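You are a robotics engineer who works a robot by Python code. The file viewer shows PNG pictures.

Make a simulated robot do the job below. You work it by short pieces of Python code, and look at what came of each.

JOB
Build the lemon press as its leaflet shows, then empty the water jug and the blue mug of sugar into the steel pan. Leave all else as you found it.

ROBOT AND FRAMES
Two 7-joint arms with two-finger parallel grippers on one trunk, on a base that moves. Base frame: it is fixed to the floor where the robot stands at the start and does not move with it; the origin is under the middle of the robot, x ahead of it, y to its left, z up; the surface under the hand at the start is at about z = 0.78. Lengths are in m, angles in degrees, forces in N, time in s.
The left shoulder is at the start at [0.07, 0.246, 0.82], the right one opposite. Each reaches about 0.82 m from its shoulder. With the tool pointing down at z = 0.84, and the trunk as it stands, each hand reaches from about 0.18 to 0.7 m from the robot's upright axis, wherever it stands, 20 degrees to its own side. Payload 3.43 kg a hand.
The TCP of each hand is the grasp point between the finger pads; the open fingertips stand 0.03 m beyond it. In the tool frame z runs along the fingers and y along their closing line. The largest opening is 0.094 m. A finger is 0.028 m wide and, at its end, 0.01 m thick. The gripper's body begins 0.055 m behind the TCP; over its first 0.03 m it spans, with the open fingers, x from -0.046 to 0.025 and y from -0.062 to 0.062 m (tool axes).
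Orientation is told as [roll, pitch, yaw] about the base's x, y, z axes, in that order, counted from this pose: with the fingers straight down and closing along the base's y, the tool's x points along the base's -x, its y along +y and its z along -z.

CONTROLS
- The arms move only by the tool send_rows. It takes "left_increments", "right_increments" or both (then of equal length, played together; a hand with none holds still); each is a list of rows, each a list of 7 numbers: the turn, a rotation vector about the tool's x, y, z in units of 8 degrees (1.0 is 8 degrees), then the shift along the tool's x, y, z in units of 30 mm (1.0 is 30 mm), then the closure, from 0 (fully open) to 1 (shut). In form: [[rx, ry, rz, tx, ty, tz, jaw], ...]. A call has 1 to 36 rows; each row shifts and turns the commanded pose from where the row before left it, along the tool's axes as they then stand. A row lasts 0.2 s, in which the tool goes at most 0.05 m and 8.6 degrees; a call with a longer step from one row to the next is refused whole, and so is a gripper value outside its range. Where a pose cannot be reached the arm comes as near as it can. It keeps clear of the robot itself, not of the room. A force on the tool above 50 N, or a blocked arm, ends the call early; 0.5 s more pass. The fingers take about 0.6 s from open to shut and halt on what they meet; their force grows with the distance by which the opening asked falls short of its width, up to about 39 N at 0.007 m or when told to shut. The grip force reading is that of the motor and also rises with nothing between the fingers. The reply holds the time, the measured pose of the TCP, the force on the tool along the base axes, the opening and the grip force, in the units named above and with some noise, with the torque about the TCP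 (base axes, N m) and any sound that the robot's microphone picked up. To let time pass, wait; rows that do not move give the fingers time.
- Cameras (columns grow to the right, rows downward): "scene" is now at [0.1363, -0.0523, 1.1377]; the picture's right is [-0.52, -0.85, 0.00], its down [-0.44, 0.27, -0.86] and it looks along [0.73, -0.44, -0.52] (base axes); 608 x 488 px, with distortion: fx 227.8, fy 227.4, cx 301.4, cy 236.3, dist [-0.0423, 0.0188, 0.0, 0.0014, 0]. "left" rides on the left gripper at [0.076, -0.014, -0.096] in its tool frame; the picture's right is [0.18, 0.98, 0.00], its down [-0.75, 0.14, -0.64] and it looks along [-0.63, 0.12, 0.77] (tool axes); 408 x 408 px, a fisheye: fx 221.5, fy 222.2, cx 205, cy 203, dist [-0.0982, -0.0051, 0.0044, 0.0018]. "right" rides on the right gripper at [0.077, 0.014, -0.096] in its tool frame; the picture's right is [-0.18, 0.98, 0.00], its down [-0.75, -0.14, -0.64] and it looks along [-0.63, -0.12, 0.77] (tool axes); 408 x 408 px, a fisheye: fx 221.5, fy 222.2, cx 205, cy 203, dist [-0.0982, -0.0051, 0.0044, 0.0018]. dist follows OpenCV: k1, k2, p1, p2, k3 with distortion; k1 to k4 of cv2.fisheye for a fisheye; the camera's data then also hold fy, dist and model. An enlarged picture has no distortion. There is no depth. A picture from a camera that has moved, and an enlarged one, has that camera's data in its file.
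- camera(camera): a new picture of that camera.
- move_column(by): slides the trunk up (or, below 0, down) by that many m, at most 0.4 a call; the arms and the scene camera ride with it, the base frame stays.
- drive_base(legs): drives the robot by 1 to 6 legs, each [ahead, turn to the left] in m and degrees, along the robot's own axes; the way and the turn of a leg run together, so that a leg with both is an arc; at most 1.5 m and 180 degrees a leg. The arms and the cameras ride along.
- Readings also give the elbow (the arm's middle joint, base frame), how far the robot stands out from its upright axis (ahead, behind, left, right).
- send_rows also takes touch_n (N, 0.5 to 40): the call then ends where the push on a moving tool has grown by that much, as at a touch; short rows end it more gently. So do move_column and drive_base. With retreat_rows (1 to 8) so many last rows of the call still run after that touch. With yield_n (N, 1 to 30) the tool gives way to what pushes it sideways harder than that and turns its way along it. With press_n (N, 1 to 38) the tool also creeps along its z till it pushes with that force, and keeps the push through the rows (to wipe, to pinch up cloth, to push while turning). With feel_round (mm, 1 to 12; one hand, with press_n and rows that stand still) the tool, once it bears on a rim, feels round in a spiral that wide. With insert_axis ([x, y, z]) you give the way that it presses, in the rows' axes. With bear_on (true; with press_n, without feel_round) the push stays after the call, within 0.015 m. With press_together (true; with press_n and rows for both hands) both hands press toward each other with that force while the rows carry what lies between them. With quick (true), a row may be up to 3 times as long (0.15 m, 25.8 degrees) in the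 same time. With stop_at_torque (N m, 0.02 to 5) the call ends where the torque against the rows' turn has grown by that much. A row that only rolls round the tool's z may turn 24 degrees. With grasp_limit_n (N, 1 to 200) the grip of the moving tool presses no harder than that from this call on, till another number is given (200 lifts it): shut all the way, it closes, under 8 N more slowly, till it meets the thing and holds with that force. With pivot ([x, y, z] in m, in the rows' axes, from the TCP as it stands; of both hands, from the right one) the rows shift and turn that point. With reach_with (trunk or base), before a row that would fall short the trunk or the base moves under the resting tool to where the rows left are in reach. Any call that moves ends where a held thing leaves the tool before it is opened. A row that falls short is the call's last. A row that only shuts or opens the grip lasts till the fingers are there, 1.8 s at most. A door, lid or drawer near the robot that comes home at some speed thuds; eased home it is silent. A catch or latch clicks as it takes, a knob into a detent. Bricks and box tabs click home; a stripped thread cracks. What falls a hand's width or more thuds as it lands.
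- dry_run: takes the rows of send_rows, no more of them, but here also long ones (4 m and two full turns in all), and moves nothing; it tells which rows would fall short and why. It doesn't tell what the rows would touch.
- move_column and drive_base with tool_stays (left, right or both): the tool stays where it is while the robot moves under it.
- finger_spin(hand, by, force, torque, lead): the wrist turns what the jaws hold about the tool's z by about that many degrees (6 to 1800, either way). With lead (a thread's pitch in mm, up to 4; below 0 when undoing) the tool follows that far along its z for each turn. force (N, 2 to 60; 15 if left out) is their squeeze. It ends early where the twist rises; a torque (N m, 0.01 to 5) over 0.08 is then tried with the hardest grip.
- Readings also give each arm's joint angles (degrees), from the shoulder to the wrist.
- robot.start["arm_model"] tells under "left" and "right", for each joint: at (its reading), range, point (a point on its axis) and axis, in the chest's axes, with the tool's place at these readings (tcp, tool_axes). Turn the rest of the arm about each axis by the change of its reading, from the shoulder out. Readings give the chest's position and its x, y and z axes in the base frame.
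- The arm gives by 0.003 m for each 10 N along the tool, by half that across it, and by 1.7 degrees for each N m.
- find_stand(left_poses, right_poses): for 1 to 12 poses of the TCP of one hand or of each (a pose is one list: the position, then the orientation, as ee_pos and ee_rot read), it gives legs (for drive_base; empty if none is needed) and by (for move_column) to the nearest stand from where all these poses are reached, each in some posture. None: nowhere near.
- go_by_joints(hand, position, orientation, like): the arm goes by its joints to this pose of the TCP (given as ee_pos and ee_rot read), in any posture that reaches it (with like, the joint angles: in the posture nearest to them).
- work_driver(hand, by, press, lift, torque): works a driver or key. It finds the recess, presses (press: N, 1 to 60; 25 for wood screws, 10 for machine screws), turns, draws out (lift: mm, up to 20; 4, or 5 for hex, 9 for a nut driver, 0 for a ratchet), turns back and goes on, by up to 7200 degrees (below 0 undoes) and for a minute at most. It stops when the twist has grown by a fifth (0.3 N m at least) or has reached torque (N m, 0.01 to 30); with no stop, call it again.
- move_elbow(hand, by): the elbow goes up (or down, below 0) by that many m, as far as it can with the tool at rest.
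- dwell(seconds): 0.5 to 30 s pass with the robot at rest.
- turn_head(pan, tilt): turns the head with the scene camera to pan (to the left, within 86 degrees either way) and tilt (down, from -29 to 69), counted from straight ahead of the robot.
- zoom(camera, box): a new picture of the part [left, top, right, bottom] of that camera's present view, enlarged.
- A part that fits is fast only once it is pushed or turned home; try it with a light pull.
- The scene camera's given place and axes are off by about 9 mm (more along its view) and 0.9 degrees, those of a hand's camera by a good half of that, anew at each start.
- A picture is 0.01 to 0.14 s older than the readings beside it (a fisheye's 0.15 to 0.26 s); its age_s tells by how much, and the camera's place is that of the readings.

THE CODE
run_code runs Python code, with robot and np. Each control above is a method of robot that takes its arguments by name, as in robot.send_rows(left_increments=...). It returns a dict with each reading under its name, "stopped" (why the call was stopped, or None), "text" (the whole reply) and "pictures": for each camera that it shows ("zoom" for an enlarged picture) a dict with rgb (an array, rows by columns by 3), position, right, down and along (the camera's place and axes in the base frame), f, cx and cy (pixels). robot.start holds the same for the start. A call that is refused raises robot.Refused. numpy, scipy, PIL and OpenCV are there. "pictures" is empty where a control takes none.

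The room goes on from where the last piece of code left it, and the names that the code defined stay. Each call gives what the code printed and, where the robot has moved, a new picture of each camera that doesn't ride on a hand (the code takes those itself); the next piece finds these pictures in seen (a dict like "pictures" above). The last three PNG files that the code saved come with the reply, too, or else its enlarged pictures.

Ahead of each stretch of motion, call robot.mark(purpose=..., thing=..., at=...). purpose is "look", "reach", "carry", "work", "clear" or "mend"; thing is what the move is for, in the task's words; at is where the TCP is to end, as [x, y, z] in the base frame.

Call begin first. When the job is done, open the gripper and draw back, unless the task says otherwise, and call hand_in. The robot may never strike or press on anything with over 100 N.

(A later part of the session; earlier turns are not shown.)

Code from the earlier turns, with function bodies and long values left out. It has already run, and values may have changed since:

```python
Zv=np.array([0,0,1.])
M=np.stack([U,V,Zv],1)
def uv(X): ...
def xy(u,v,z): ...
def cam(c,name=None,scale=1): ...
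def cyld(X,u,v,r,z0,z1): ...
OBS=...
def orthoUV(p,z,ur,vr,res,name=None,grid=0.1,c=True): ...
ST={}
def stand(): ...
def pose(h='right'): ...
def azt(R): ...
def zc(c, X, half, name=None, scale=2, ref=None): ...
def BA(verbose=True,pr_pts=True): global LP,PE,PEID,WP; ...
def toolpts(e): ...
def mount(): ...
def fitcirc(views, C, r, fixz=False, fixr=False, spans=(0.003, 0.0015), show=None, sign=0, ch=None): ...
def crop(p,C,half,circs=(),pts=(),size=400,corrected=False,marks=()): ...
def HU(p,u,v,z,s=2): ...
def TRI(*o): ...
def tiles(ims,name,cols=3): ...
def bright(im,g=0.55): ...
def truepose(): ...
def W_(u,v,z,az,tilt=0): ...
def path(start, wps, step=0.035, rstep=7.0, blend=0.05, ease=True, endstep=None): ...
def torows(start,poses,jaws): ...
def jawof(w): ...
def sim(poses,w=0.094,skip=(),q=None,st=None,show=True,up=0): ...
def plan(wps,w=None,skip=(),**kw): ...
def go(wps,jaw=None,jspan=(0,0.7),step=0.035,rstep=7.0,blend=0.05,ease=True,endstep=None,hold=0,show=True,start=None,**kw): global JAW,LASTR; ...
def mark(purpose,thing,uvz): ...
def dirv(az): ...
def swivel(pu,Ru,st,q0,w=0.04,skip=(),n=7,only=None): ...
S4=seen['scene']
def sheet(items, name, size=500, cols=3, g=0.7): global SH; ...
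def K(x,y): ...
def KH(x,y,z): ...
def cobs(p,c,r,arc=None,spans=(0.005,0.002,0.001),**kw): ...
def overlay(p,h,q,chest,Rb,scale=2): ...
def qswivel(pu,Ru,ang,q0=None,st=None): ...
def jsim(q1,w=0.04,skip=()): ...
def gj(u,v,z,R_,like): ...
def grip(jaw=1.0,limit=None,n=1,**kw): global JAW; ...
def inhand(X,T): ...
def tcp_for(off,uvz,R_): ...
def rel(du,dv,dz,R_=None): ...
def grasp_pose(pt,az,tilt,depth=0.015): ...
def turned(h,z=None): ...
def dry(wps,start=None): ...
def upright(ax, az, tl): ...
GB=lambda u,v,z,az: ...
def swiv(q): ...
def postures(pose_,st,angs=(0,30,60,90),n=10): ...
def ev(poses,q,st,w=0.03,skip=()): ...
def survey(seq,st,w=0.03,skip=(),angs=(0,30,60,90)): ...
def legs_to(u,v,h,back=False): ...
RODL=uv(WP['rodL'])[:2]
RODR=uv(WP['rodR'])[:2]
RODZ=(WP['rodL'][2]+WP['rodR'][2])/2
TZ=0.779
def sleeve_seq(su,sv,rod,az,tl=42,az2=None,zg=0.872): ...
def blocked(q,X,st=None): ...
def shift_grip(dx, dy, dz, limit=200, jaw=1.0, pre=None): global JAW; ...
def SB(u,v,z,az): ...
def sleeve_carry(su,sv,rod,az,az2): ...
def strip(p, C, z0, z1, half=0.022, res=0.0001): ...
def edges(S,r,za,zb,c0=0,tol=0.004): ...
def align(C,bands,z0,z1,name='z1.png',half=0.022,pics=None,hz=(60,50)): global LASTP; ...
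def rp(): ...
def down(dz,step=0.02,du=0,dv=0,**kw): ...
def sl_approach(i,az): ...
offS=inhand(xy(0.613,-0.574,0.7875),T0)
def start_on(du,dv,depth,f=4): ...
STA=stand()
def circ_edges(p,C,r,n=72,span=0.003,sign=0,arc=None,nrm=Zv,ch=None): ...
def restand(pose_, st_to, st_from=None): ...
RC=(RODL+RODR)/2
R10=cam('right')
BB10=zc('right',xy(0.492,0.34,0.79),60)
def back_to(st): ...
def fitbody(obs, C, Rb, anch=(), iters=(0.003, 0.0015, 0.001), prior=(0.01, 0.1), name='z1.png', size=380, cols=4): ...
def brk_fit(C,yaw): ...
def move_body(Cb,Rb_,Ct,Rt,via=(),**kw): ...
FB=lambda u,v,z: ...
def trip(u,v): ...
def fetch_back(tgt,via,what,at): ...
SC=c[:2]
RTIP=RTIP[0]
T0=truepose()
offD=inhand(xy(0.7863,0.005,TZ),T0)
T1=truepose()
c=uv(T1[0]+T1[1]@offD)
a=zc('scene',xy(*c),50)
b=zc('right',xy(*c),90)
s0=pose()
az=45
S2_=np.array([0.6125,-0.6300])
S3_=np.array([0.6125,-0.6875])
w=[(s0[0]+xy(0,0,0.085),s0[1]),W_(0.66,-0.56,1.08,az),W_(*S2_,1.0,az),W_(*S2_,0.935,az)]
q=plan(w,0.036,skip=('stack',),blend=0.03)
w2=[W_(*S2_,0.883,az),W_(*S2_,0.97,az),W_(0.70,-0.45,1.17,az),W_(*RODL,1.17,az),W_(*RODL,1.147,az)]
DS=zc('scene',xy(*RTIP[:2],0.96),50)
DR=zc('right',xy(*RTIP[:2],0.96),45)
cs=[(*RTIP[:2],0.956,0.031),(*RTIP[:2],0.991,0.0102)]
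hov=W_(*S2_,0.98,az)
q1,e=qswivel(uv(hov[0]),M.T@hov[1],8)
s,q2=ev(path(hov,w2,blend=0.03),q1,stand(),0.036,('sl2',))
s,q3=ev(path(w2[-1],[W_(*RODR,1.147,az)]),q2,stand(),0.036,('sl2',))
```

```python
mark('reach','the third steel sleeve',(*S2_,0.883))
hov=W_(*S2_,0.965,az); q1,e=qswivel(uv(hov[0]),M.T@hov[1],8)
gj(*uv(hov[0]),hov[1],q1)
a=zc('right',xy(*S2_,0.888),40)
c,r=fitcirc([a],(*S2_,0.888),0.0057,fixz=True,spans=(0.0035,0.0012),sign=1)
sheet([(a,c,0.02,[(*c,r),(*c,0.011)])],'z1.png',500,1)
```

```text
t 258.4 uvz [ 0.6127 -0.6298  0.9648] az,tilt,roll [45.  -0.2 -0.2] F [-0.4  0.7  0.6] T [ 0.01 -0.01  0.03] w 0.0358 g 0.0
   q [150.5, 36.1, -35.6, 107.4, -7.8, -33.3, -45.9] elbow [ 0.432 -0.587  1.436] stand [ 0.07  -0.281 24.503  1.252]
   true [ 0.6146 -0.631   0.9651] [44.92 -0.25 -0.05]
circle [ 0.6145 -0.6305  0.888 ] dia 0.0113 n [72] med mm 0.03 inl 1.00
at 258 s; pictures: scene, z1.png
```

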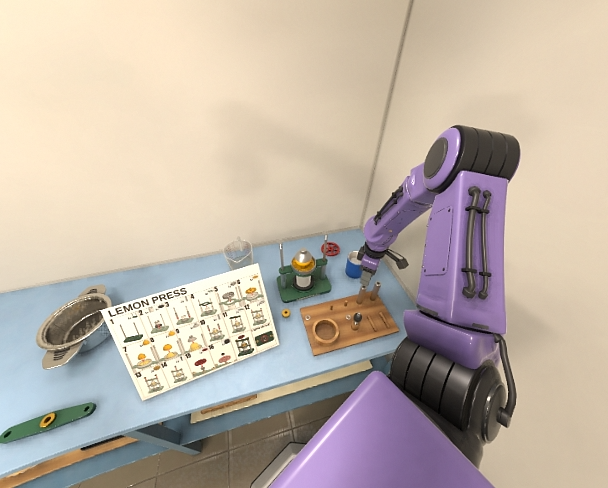

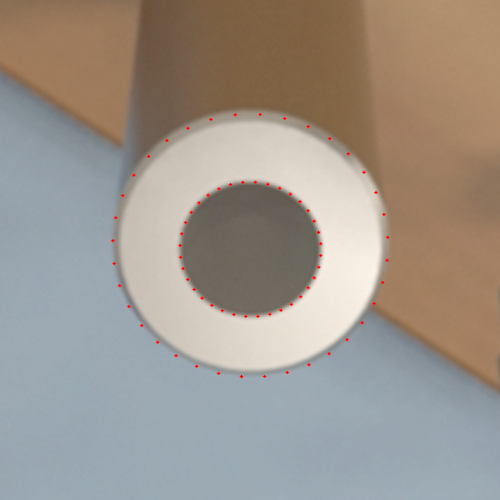

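```python
def take_sleeve_top(c,rod,name,az=45):
    global offS,T0
    go([W_(*c[:2],0.894,az)],step=0.022,show=False); grip(1.0)
    T0=truepose(); offS=inhand(xy(c[0],c[1],0.788),T0); print(offS); offS[1]=0; ax=T0[1].T@Zv; ax[1]=0; ax/=np.linalg.norm(ax)
    if not 0.019<ST['right_width']<0.023: return None
    B=lambda u,v,z: tcp_for(offS,(u,v,z),upright(ax,az,0)); d=np.array(c[:2])-rod; d/=np.linalg.norm(d)
    w=[B(*c[:2],0.90),B(*(rod+0.12*d),RODZ+0.025),B(*rod,RODZ+0.025),B(*rod,RODZ+0.009)]
    mark('carry',name,uv(B(*rod,0.908)[0])); go(w,blend=0.03)
    o=align(rod,[(0.005,0.985,1.005),(0.011,1.056,1.066),(0.011,1.085,1.095)],0.98,1.10,hz=(75,50))
    print('offset mm',(o[1]-o[0])*1e3,'lean deg',np.degrees((o[2]-o[1])/0.029)); return o
OBS.pop('sl2')
o=take_sleeve_top(c,RODL,'the third steel sleeve')
```

```text
t 260.8 uvz [ 0.6122 -0.6299  0.8931] az,tilt,roll [44.9  0.1  0.1] F [0.3 0.  0.5] T [ 0.01 -0.01 -0.02] w 0.0217 g 16.6
   q [137.4, 42.9, -28.6, 101.8, -10.8, -25.6, -47.4] elbow [ 0.464 -0.602  1.384] stand [ 0.07  -0.281 24.497  1.252]
   > right joints allow a turn about the tool's z of: [270.0, -160.0]
[-0.0007 -0.001   0.1065]
t 264.9 uvz [ 0.747  -0.3612  1.1607] az,tilt,roll [45.4  0.1 -0.3] F [-0.6  0.3 -1.3] T [ 0.01  0.   -0.01] w 0.0216 g 22.5
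   q [141.8, 8.2, -8.4, 75.0, 20.6, -77.8, -10.0] elbow [ 0.437 -0.434  1.461] stand [ 0.07  -0.281 24.492  1.252]
   > right joints allow a turn about the tool's z of: [200.0, -200.0]
   true [ 0.7475 -0.3616  1.1595] [45.33  0.16 -0.11] miss mm [-2.5  1.4  0.6]
z 0.995 r 0.0050 lateral mm [np.float64(1.05), np.float64(-0.05)] width [np.float64(9.5), np.float64(9.9)] uv [ 0.7489 -0.3623]
z 1.061 r 0.0110 lateral mm [np.float64(2.15), np.float64(-0.55)] width [np.float64(22.7), np.float64(21.9)] uv [ 0.7465 -0.3624]
z 1.090 r 0.0110 lateral mm [np.float64(2.3), np.float64(-0.45)] width [np.float64(22.8), np.float64(22.1)] uv [ 0.7465 -0.3623]
offset mm [-2.3799 -0.1792] lean deg [-0.1973  0.2264]
at 265 s; pictures: scene, z1.png
```

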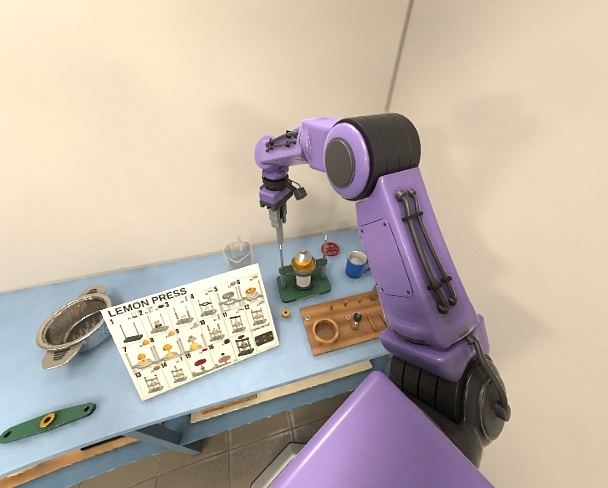

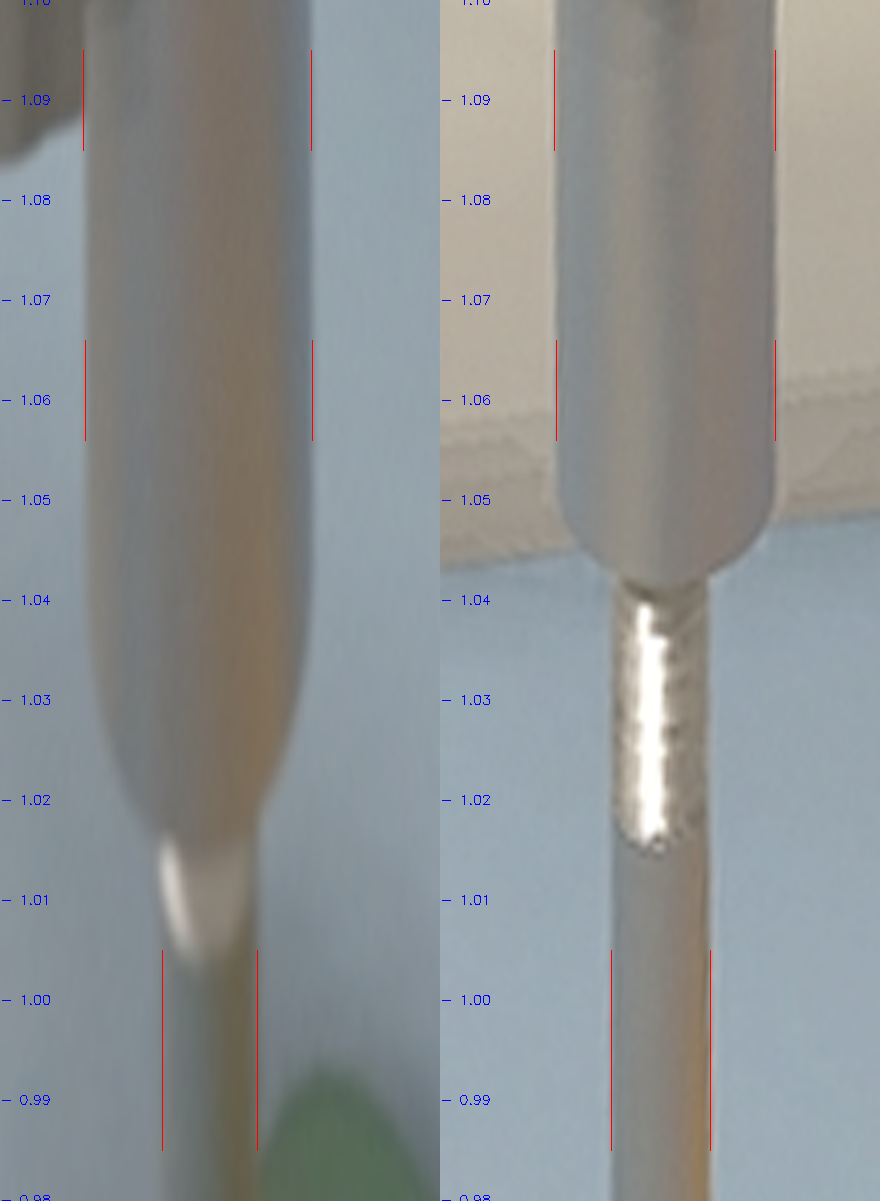

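```python
def sleeve_down(o,rod,name):
    mark('work',name,(*rod,1.014))
    d=o[0]-o[1]; r=start_on(d[0],d[1],0.028)
    if r['stopped']: return False
    z=uv(pose()[0])[2]; down(z-1.014-0.012,step=0.02,yield_n=2,show=False); down(0.024,step=0.005,ease=False,touch_n=5)
    T1=truepose(); print(uv(T1[0]+T1[1]@offS))
    a=zc('scene',xy(*rod,0.95),50); sheet([(a,(*rod,0.95),0.08)],'z1.png',600,1); return True
sleeve_down(o,RODL,'the third steel sleeve')
```

```text
t 267.2 uvz [ 0.7488 -0.3599  1.1309] az,tilt,roll [45.3  0.1 -0.3] F [ 1.1 -0.3 -1.3] T [-0.01 -0.01  0.02] w 0.0216 g 22.3
   q [139.2, 8.5, -8.3, 75.7, 19.3, -73.5, -11.7] elbow [ 0.445 -0.432  1.449] stand [ 0.07  -0.281 24.497  1.252]
   > right joints allow a turn about the tool's z of: [200.0, -200.0]
   true [ 0.7493 -0.3619  1.1303] [45.43  0.12 -0.2 ] miss mm [ 0.  -0.9 -2.4]
t 270.9 uvz [ 0.7496 -0.3603  1.0131] az,tilt,roll [45.4  0.  -0.2] F [-0.3  1.2  1. ] T [ 0.03  0.09 -0.01] w 0.0215 g 23.4
   q [126.6, 9.7, -7.0, 76.4, 15.3, -57.8, -17.3] elbow [ 0.484 -0.425  1.398] stand [ 0.07  -0.281 24.492  1.252]
   STOPPED: stopped in row 5 (right hand): the force on the tool changed by as much as was asked; the commanded pose now lies on the row's line, as far along as the tool got
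   > right joints allow a turn about the tool's z of: [210.0, -190.0]
   > stopped in row 5 (right hand): the force on the tool changed by as much as was asked; the commanded pose now lies on the row's line, as far along as the tool got
   true [ 0.7504 -0.3615  1.0131] [45.32  0.13 -0.05] miss mm [ 0.5 -0.3  9.9]
[ 0.7511 -0.3609  0.9066]
at 271 s; pictures: scene, z1.png
```

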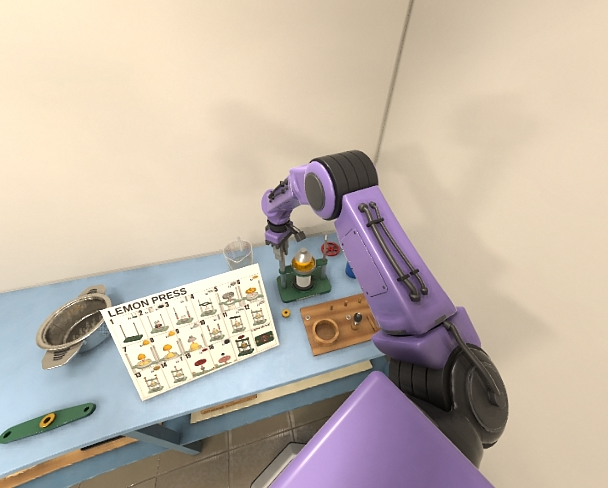

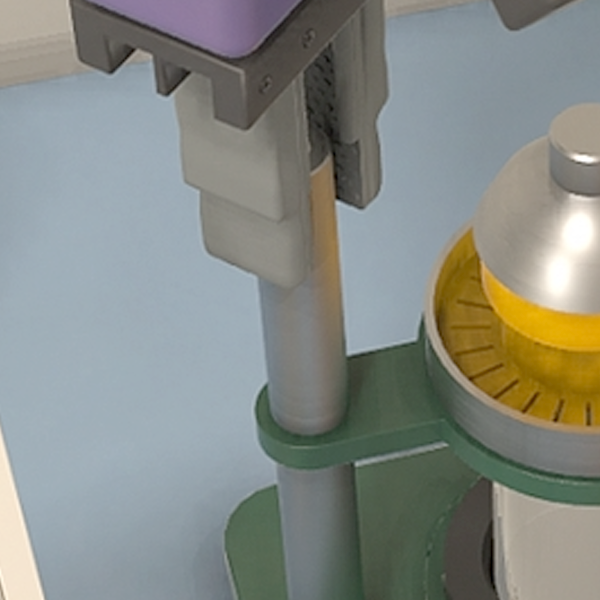

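```python
mark('clear','the third steel sleeve',(*RODL,1.10))
grip(jawof(0.038))
s0=pose(); az=35
w=[(s0[0]+xy(0,0,0.105),s0[1]),W_(0.65,-0.57,1.10,40),W_(*S3_,1.01,az),W_(*S3_,0.95,az)]
plan(w,0.038,skip=('rodL',),blend=0.03)
mark('reach','the fourth steel sleeve',(*S3_,0.894))
go(w,blend=0.03,step=0.04)
a=zc('right',xy(*S3_,0.888),40)
c,r=fitcirc([a],(*S3_,0.888),0.0057,fixz=True,spans=(0.0045,0.0012),sign=1)
sheet([(a,c,0.02,[(*c,r),(*c,0.011)])],'z2.png',400,1)
OBS.pop('sl3')
if abs(r-0.0057)<0.0004: o=take_sleeve_top(c,RODR,'the fourth steel sleeve',35)
```

```text
t 271.5 uvz [ 0.7492 -0.3601  1.0126] az,tilt,roll [45.3  0.1 -0.3] F [-0.5  0.4  0.1] T [ 0.01  0.   -0.02] w 0.0376 g 0.0
   q [126.6, 9.7, -7.0, 76.5, 15.2, -57.5, -17.4] elbow [ 0.48  -0.419  1.398] stand [ 0.07  -0.281 24.497  1.252]
   > right joints allow a turn about the tool's z of: [210.0, -190.0]
sim n 18 err 0.000 q [150.  43. -40. 100.  -6. -35. -44.] elbow [ 0.431 -0.619  1.414] [('fing-stack', 0.031, 0), ('fing-sl3', 0.031, 17), ('fing-rodR', 0.05, 7), ('body-leaflet', 0.056, 0)]
dry: every row is in reach
t 275.3 uvz [ 0.6115 -0.6861  0.9489] az,tilt,roll [35.2 -0.1  0.1] F [ 0.3 -0.7  0.7] T [0.05 0.02 0.03] w 0.0376 g 0.0
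   q [150.5, 43.0, -40.5, 100.7, -6.3, -35.0, -44.4] elbow [ 0.433 -0.622  1.414] stand [ 0.07  -0.281 24.492  1.252]
   > right joints allow a turn about the tool's z of: [260.0, -150.0]
   true [ 0.6109 -0.6866  0.9489] [35.22 -0.09  0.11] miss mm [-1.6  0.9 -1.1]
circle [ 0.6121 -0.688   0.888 ] dia 0.0113 n [72] med mm 0.02 inl 1.00
t 277.7 uvz [ 0.6137 -0.6896  0.8942] az,tilt,roll [34.8 -0.1  0.1] F [ 0.2 -0.   0.4] T [ 0.03  0.02 -0.03] w 0.0221 g 22.8
   q [140.1, 48.9, -33.9, 95.5, -8.5, -30.2, -44.6] elbow [ 0.451 -0.629  1.371] stand [ 0.07  -0.281 24.497  1.252]
   > right joints allow a turn about the tool's z of: [260.0, -160.0]
[0.0001 0.0028 0.1066]
t 281.3 uvz [ 0.7524 -0.5239  1.1586] az,tilt,roll [34.7  0.   0. ] F [ 1.  -0.5 -1.2] T [ 0.03  0.   -0.03] w 0.0221 g 22.4
   q [145.0, 16.5, -26.0, 76.5, 24.4, -77.0, -20.1] elbow [ 0.438 -0.486  1.46 ] stand [ 0.07  -0.279 24.492  1.252]
   > right joints allow a turn about the tool's z of: [210.0, -200.0]
   true [ 0.7538 -0.5262  1.1587] [34.8   0.01  0.05] miss mm [-0.6 -0.1 -0.4]
z 0.995 r 0.0050 lateral mm [np.float64(-0.4), np.float64(-0.55)] width [np.float64(10.4), np.float64(10.3)] uv [ 0.754  -0.5267]
z 1.061 r 0.0110 lateral mm [np.float64(0.4), np.float64(-0.65)] width [np.float64(22.2), np.float64(21.9)] uv [ 0.7529 -0.5263]
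z 1.090 r 0.0110 lateral mm [np.float64(0.3), np.float64(-0.8)] width [np.float64(22.4), np.float64(21.8)] uv [ 0.7528 -0.5265]
offset mm [-1.1456  0.3833] lean deg [-0.1265 -0.2682]
at 281 s; pictures: scene, z2.png, z1.png
```

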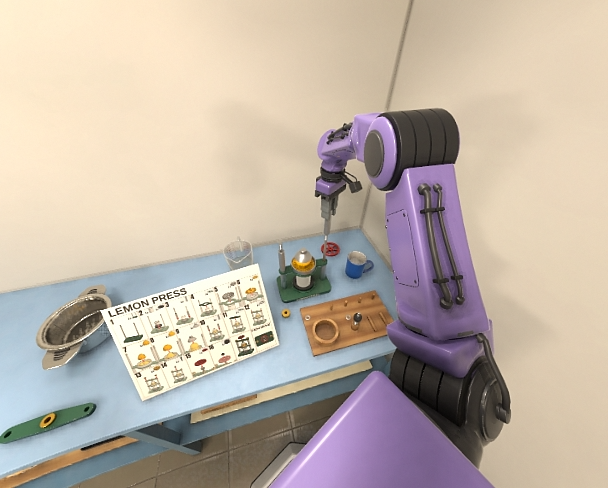

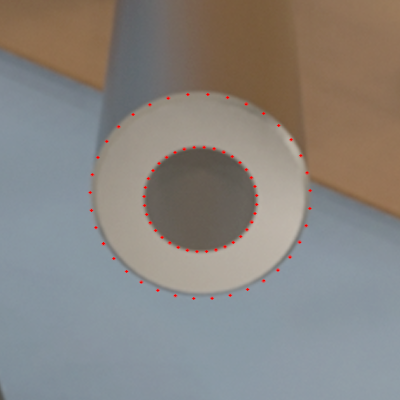

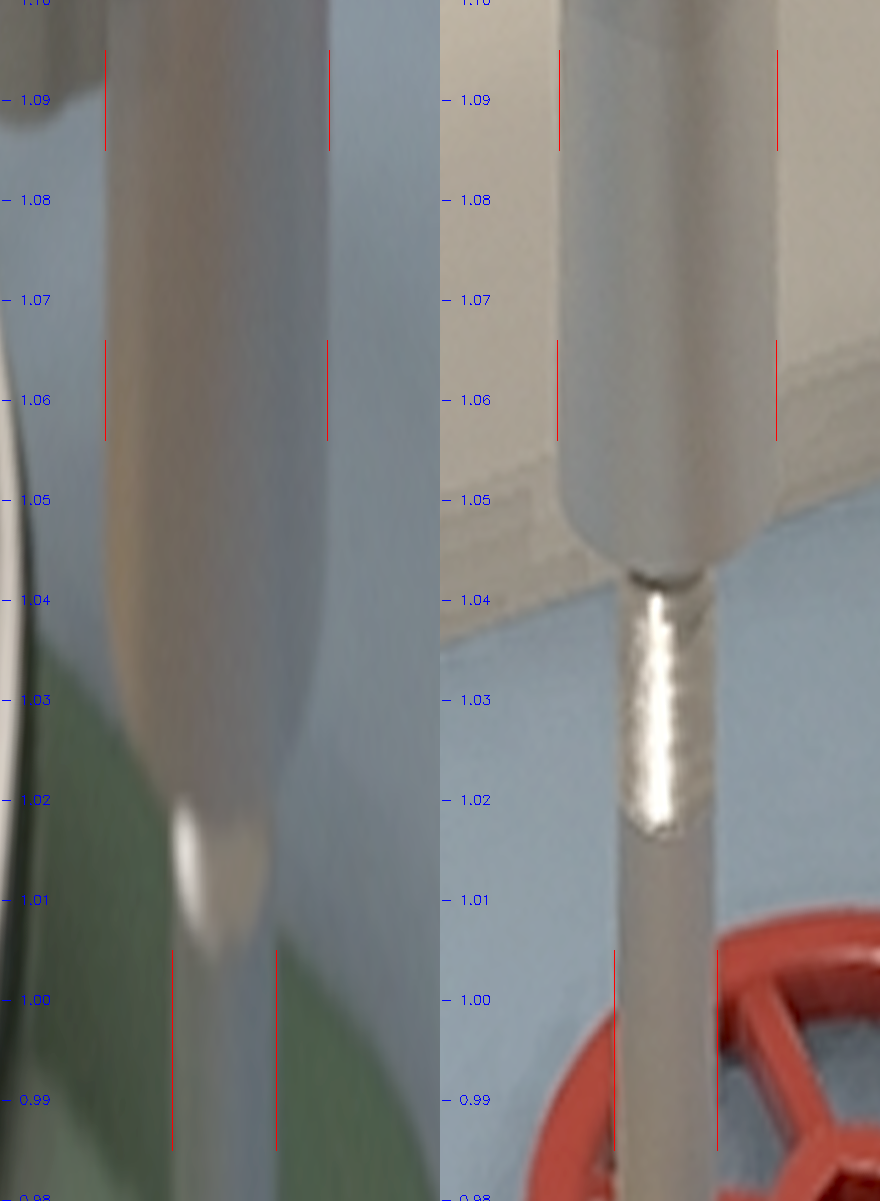

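```python
ok=sleeve_down(o,RODR,'the fourth steel sleeve'); print(ok)
```

```text
t 283.4 uvz [ 0.7533 -0.5246  1.1305] az,tilt,roll [34.7  0.   0. ] F [-0.1  0.1 -0.5] T [-0.02  0.    0.  ] w 0.0221 g 22.7
   q [142.6, 17.2, -25.4, 77.7, 23.3, -72.6, -21.9] elbow [ 0.446 -0.489  1.453] stand [ 0.07  -0.279 24.497  1.252]
   > right joints allow a turn about the tool's z of: [210.0, -190.0]
   true [ 0.7547 -0.5273  1.1303] [34.75 -0.05 -0.06] miss mm [ 1.1 -3.1 -0.3]
t 287.0 uvz [ 0.753  -0.5252  1.0142] az,tilt,roll [34.7  0.   0. ] F [-0.4 -0.3  0.5] T [-0.01 -0.01  0.05] w 0.0221 g 22.6
   q [130.1, 21.2, -21.4, 78.3, 20.0, -56.9, -27.9] elbow [ 0.487 -0.488  1.404] stand [ 0.07  -0.279 24.492  1.252]
   STOPPED: stopped in row 5 (right hand): the force on the tool changed by as much as was asked; the commanded pose now lies on the row's line, as far along as the tool got
   > right joints allow a turn about the tool's z of: [220.0, -180.0]
   > stopped in row 5 (right hand): the force on the tool changed by as much as was asked; the commanded pose now lies on the row's line, as far along as the tool got
   true [ 0.7543 -0.5253  1.0136] [34.77 -0.04  0.04] miss mm [ 0.2 -0.2 11.1]
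[ 0.7541 -0.5254  0.907 ]
True
at 287 s; pictures: scene, z1.png
```

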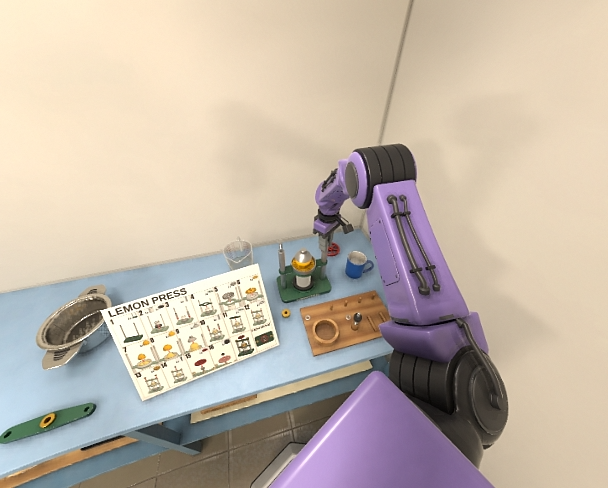

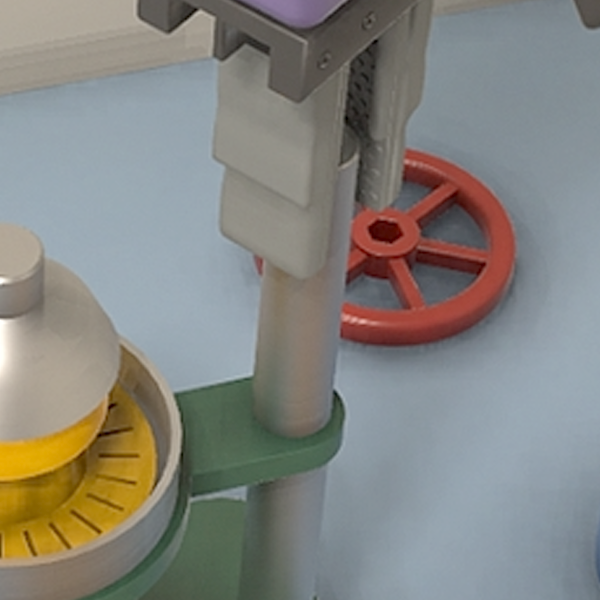

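```python
S=cam('scene','z1.png',2)
p=zc('scene',xy(0.58,-0.08,0.91),110,'z2.png',2)
R_=cam('right','z3.png',2)
print(stand(),ST['right_joint angles'],ST['right_width'])
```

```text
(np.float64(0.0703997513511928), np.float64(-0.27910930656230404), np.float64(24.491626537742988), np.float64(1.2519)) [130.1, 21.2, -21.4, 78.3, 20.0, -56.9, -27.9] 0.0221
at 287 s; pictures: z1.png, z2.png, z3.png
```

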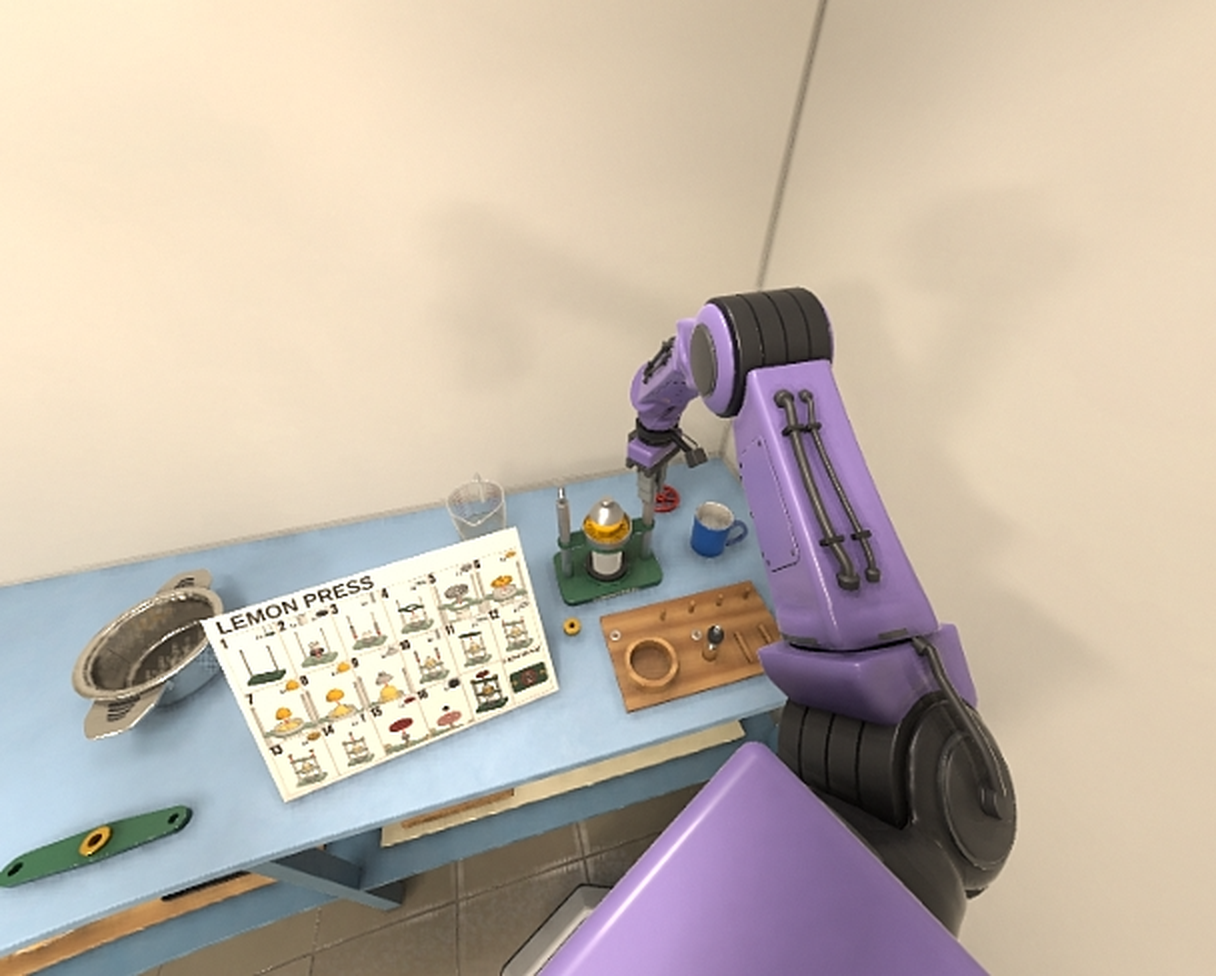

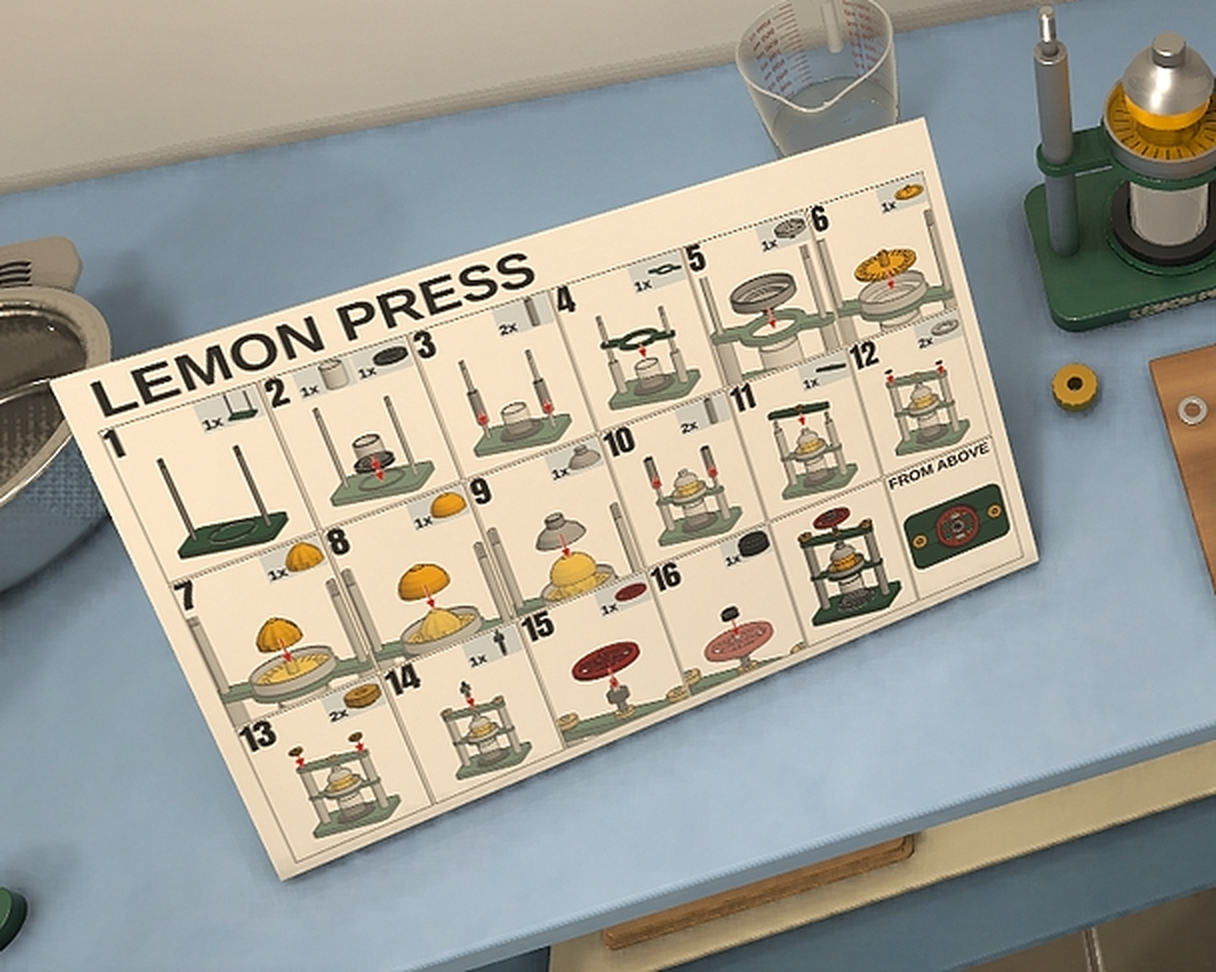

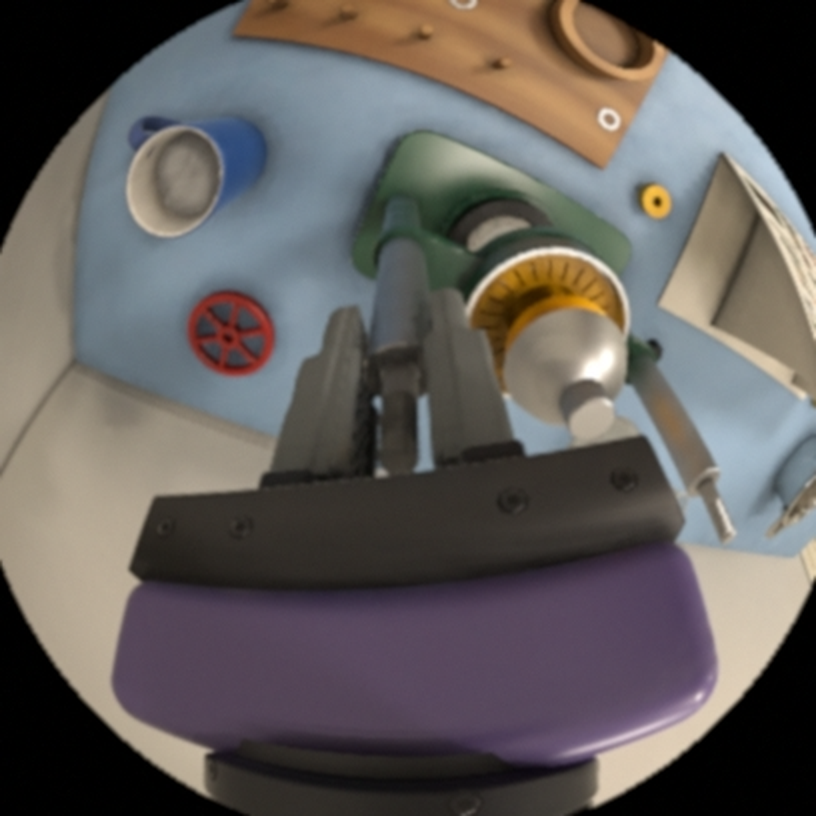

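```python
TBS=zc('scene',xy(0.492,0.34,0.79),62,'z1.png',2)
sheet([(TBS,(0.492,0.34,0.79),0.11),(BB10,(0.492,0.34,0.79),0.11),(R10,(0.492,0.34,0.79),0.11),(S4,(0.492,0.34,0.79),0.11)],'z2.png',size=600,cols=2)
print(orthoUV(TBS,0.79,(0.43,0.56),(0.22,0.46),0.00025,'z3.png',grid=0.02))
```

```text
<PIL.Image.Image image mode=RGB size=960x521 at 0x7FC23CFC1270>
at 287 s; pictures: z1.png, z2.png, z3.png
```

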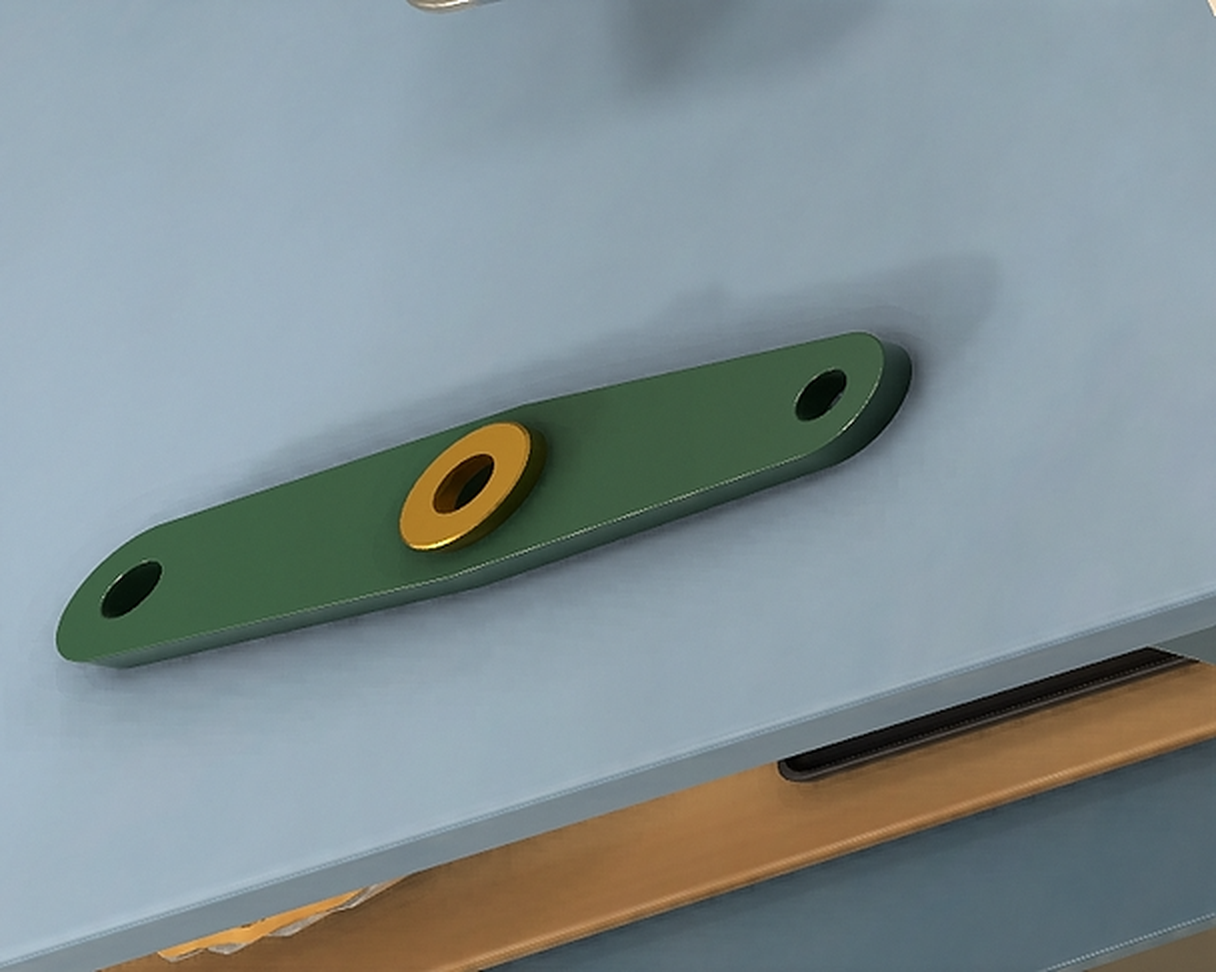

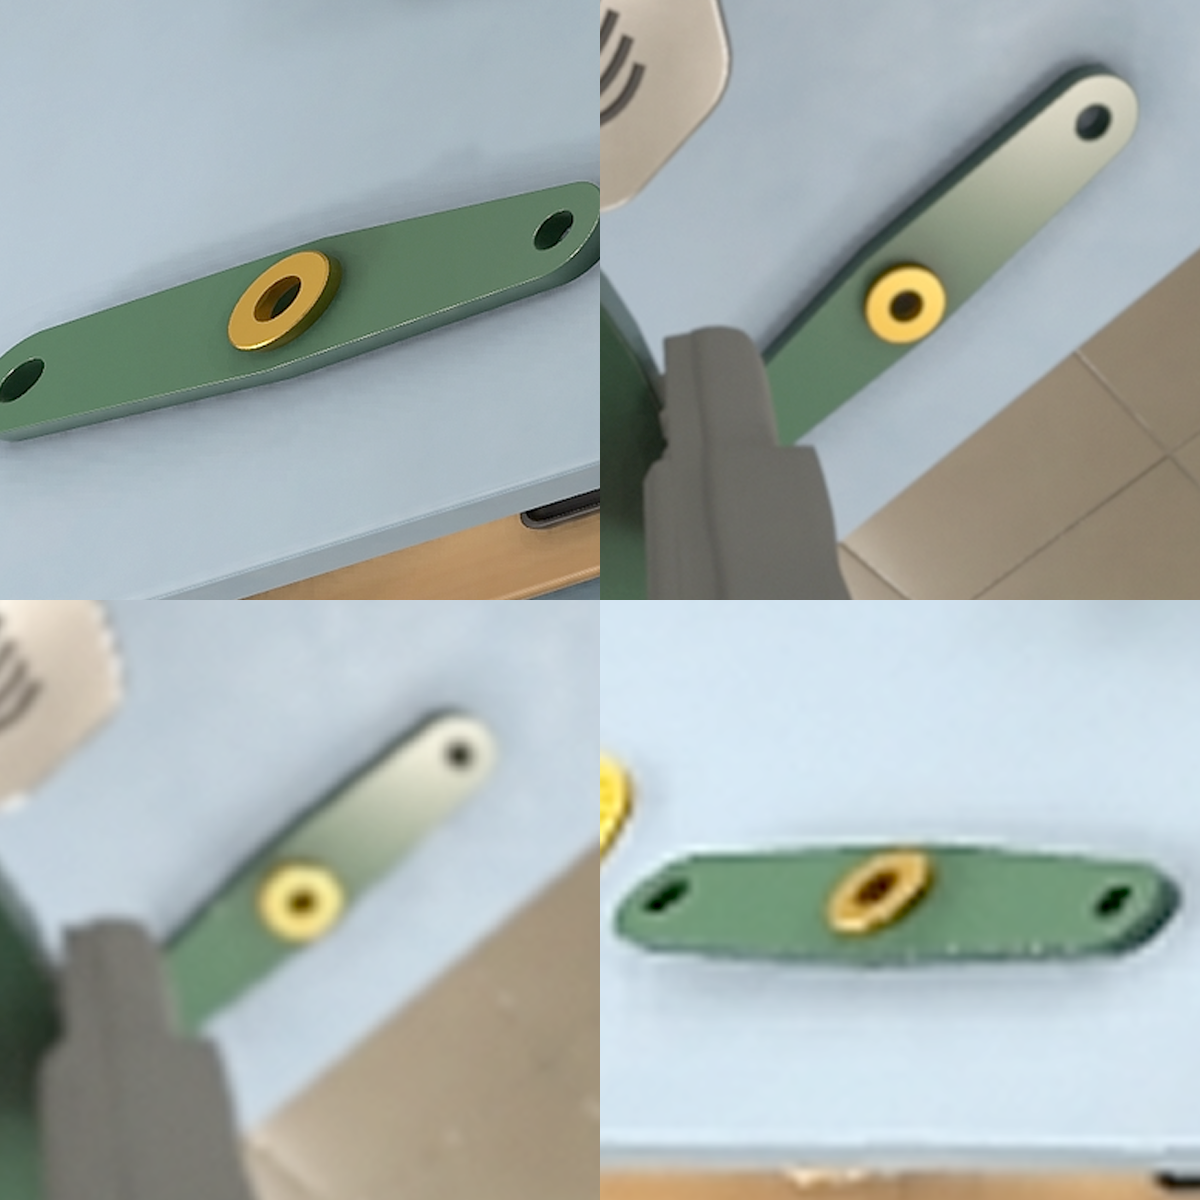

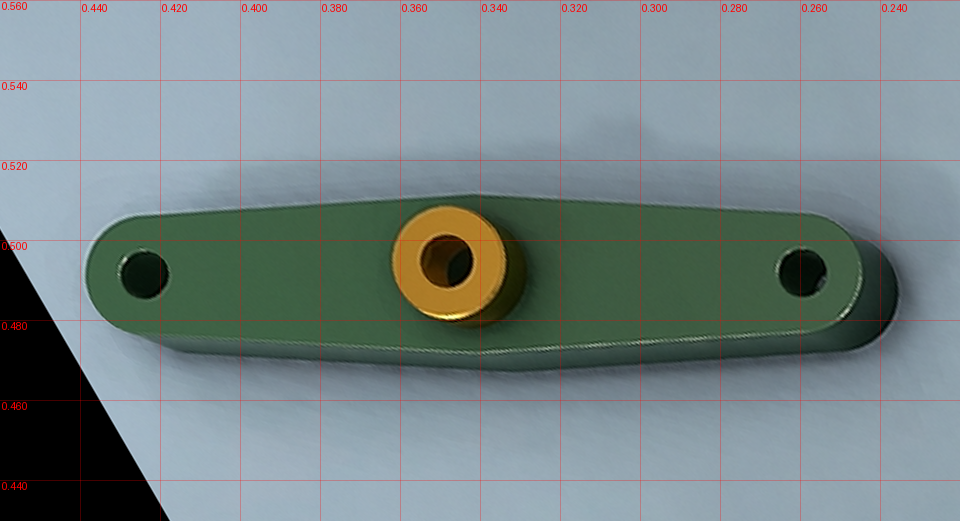

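```python
lg=legs_to(0.118,-0.01,0); st=stand(); hd=st[2]+lg[0][1]; print(lg,hd)
STL=(0.118,-0.01,hd,st[3])
OBS['slL']=lambda X: cyld(X,*RODL,0.011,TZ,1.007); OBS['slR']=lambda X: cyld(X,*RODR,0.011,TZ,1.007)
car=restand(W_(0.492,0.335,1.125,90),STL); print(uv(car[0]),azt(car[1]))
s=pose()
w=[(s[0]+[0,0,0.115],s[1]),car]
q=plan(w,w=0.038,skip=('slR','rodR'),blend=0.03)
ps=path(W_(0.492,0.335,1.125,90),[W_(0.492,0.34,0.8115,90)])
q2=sim(ps,0.06,q=q,st=STL)
ps=path(W_(*RC,1.12,91.25),[W_(*RC,1.04,91.25)])
q3=sim(path(car,[W_(*RC,1.12,91.25),W_(*RC,1.04,91.25)]),0.04,q=q,st=STA,skip=('rodL','rodR','stack'))
print(STA)
```

```text
[[0, 55.47760598431927], [0.2732866673474438, 0], [0, -79.96923252206226]] 79.96923252206226
[ 0.5666 -0.3917  1.125 ] [34.5224  0.      0.    ]
sim n 12 err 0.000 q [168.  -5. -13. 124.  25. -53. -15.] elbow [ 0.309 -0.42   1.528] [('fing-stack', 0.032, 0), ('fing-bracket', 0.085, 0), ('body-stack', 0.093, 0), ('body-rodL', 0.102, 0)]
dry: every row is in reach
sim n 12 err 0.000 q [112.   8.  -5. 105.  18.  -7. -33.] elbow [0.461 0.282 1.331] [('body-pan', 0.072, 11), ('body-table', 0.088, 11), ('fing-pan', 0.089, 11), ('cam-leaflet', 0.111, 11)]
sim n 13 err 0.000 q [134.  22.  -7.  80.   4. -60. -64.] elbow [ 0.476 -0.49   1.415] [('fing-slL', 0.06, 12), ('fing-slR', 0.06, 12), ('body-slL', 0.096, 12), ('fing-bracket', 0.098, 12)]
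(np.float64(0.07100988874425952), np.float64(-0.2793035547581303), np.float64(24.342236111307404), np.float64(1.2516))
at 287 s; pictures: scene
```

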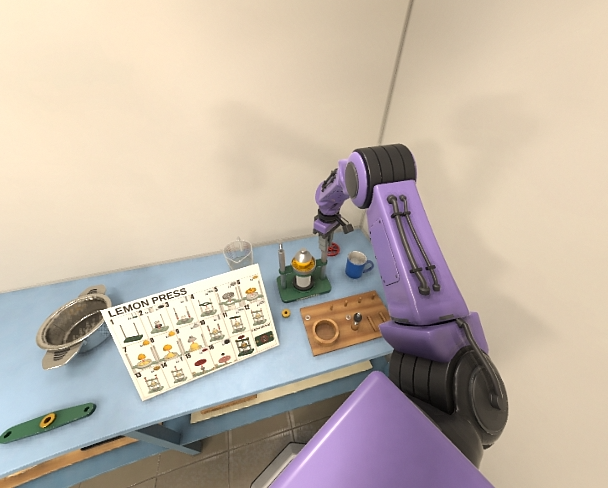

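```python
for tu,tv in ((0.12,-0.07),(0.115,-0.10),(0.11,-0.13)):
    lg=legs_to(tu,tv,0); st=stand(); hd=st[2]+lg[0][1]
    STL=(tu,tv,hd,st[3])
    car=restand(W_(0.492,0.325,1.12,90),STL); print(tu,tv,hd,uv(car[0]),azt(car[1]))
    q=sim(path(s,[(s[0]+[0,0,0.112],s[1]),car],blend=0.03),0.038,skip=('slR','rodR'))
    q2=sim(path(W_(0.492,0.325,1.12,90),[W_(0.492,0.34,0.8115,90)]),0.06,q=q,st=STL)
```

```text
0.12 -0.07 76.65617782315972 [ 0.6105 -0.3306  1.12  ] [37.8354  0.      0.    ]
sim n 12 err 0.000 q [158.  -7.  -8. 111.  27. -57. -11.] elbow [ 0.347 -0.392  1.508] [('fing-stack', 0.032, 0), ('fing-bracket', 0.086, 0), ('fing-rodL', 0.09, 7), ('fing-leaflet', 0.093, 11)]
sim n 12 err 0.000 q [107.  -2.  -5.  90.  23. -21. -24.] elbow [0.435 0.22  1.31 ] [('body-pan', 0.072, 11), ('body-table', 0.088, 11), ('fing-pan', 0.089, 11), ('cam-leaflet', 0.111, 11)]
0.115 -0.1 76.01708278197889 [ 0.6377 -0.3098  1.12  ] [38.4745  0.      0.    ]
sim n 13 err 0.000 q [153.  -7.  -7. 103.  28. -60.  -9.] elbow [ 0.367 -0.382  1.495] [('fing-stack', 0.031, 0), ('fing-leaflet', 0.067, 12), ('fing-rodL', 0.071, 8), ('fing-bracket', 0.084, 0)]
sim n 12 err 0.000 q [104.  -4.  -6.  81.  24. -28. -20.] elbow [0.425 0.191 1.295] [('body-pan', 0.072, 11), ('body-table', 0.088, 11), ('fing-pan', 0.089, 11), ('cam-leaflet', 0.111, 11)]
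0.11 -0.13 75.1267985499445 [ 0.6645 -0.2859  1.12  ] [39.3648  0.      0.    ]
sim n 13 err 0.000 q [147.  -7.  -7.  94.  29. -64.  -6.] elbow [ 0.387 -0.371  1.479] [('fing-stack', 0.032, 0), ('fing-leaflet', 0.05, 12), ('fing-rodL', 0.056, 8), ('fing-bracket', 0.085, 0)]
sim n 12 err 0.000 q [100.  -5.  -7.  71.  25. -35. -15.] elbow [0.418 0.16  1.275] [('body-pan', 0.072, 11), ('body-table', 0.088, 11), ('fing-pan', 0.089, 11), ('cam-leaflet', 0.111, 11)]
at 287 s; pictures: none, as the robot has not moved
```

```python
tu,tv=0.115,-0.10
lg=legs_to(tu,tv,0); st=stand(); STL=(tu,tv,st[2]+lg[0][1],st[3])
car=restand(W_(0.492,0.33,1.12,90),STL)
mark('clear','upper sleeve',(0.753,-0.525,1.125))
grip(jawof(0.038))
s=pose()
go([(s[0]+[0,0,0.112],s[1]),car],blend=0.03,start=s,step=0.04)
SLV=zc('scene',xy(*RC,0.96),60,'z1.png',2)
mark('reach','top bar',(0.492,0.34,0.8115))
trip(tu,tv)
w=[W_(0.492,0.34,0.875,90)]
plan(w)
go(w,jaw=jawof(0.066),step=0.04)
BRa=cam('right','z2.png',2)
BRz=zc('right',xy(0.492,0.34,0.79),110,'z3.png',2)
```

```text
t 287.6 uvz [ 0.753  -0.5252  1.014 ] az,tilt,roll [35.3  0.1 -0. ] F [ 0.3 -0.6 -0.7] T [0.04 0.01 0.  ] w 0.038 g 0.0
   q [130.1, 21.3, -21.3, 78.3, 19.8, -56.8, -28.3] elbow [ 0.487 -0.488  1.404] stand [ 0.07  -0.279 24.497  1.252]
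   > right joints allow a turn about the tool's z of: [220.0, -180.0]
t 290.5 uvz [ 0.6424 -0.3055  1.1202] az,tilt,roll [38.3 -0.3 -0.1] F [0.1 0.3 0.4] T [-0.   -0.04 -0.01] w 0.038 g 0.0
   q [151.7, -6.4, -6.8, 100.9, 27.4, -60.9, -7.1] elbow [ 0.374 -0.382  1.495] stand [ 0.07  -0.279 24.492  1.252]
   > right joints allow a turn about the tool's z of: [50.0, -230.0]
   true [ 0.6443 -0.3067  1.1202] [38.11 -0.11 -0.09] miss mm [ 2.7 -0.   0.2]
[[0, 51.474622021578256], [0.18469351872332146, 0]]
t 294.5 uvz [0.4887 0.3307 1.1207] az,tilt,roll [89.9 -0.  -0.1] F [ 0.3 -0.7  0.1] T [0.01 0.05 0.03] w 0.038 g 0.0
   q [151.8, -6.3, -6.8, 101.0, 27.3, -60.9, -7.1] elbow [0.382 0.075 1.492] stand [ 0.112 -0.102 76.215  1.254]
sim n 10 err 0.000 q [115.  -4.  -6.  89.  23. -31. -18.] elbow [0.419 0.177 1.35 ] [('body-pan', 0.098, 9), ('fing-pan', 0.101, 9), ('cam-leaflet', 0.126, 9), ('cam-pan', 0.151, 9)]
dry: every row is in reach
t 297.0 uvz [0.4919 0.3443 0.8724] az,tilt,roll [90.  -0.4  0.1] F [-0.   0.9 -0.5] T [ 0.01 -0.02  0.  ] w 0.066 g 0.1
   q [114.6, -3.1, -5.1, 88.1, 21.1, -31.9, -16.4] elbow [0.423 0.178 1.348] stand [ 0.115 -0.099 76.223  1.254]
   > right joints allow a turn about the tool's z of: [160.0, -210.0]
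   true [0.4918 0.3432 0.8724] [89.96 -0.35  0.08] miss mm [-0.2  3.2 -2.6]
at 297 s; pictures: scene, z1.png, z2.png, z3.png
```

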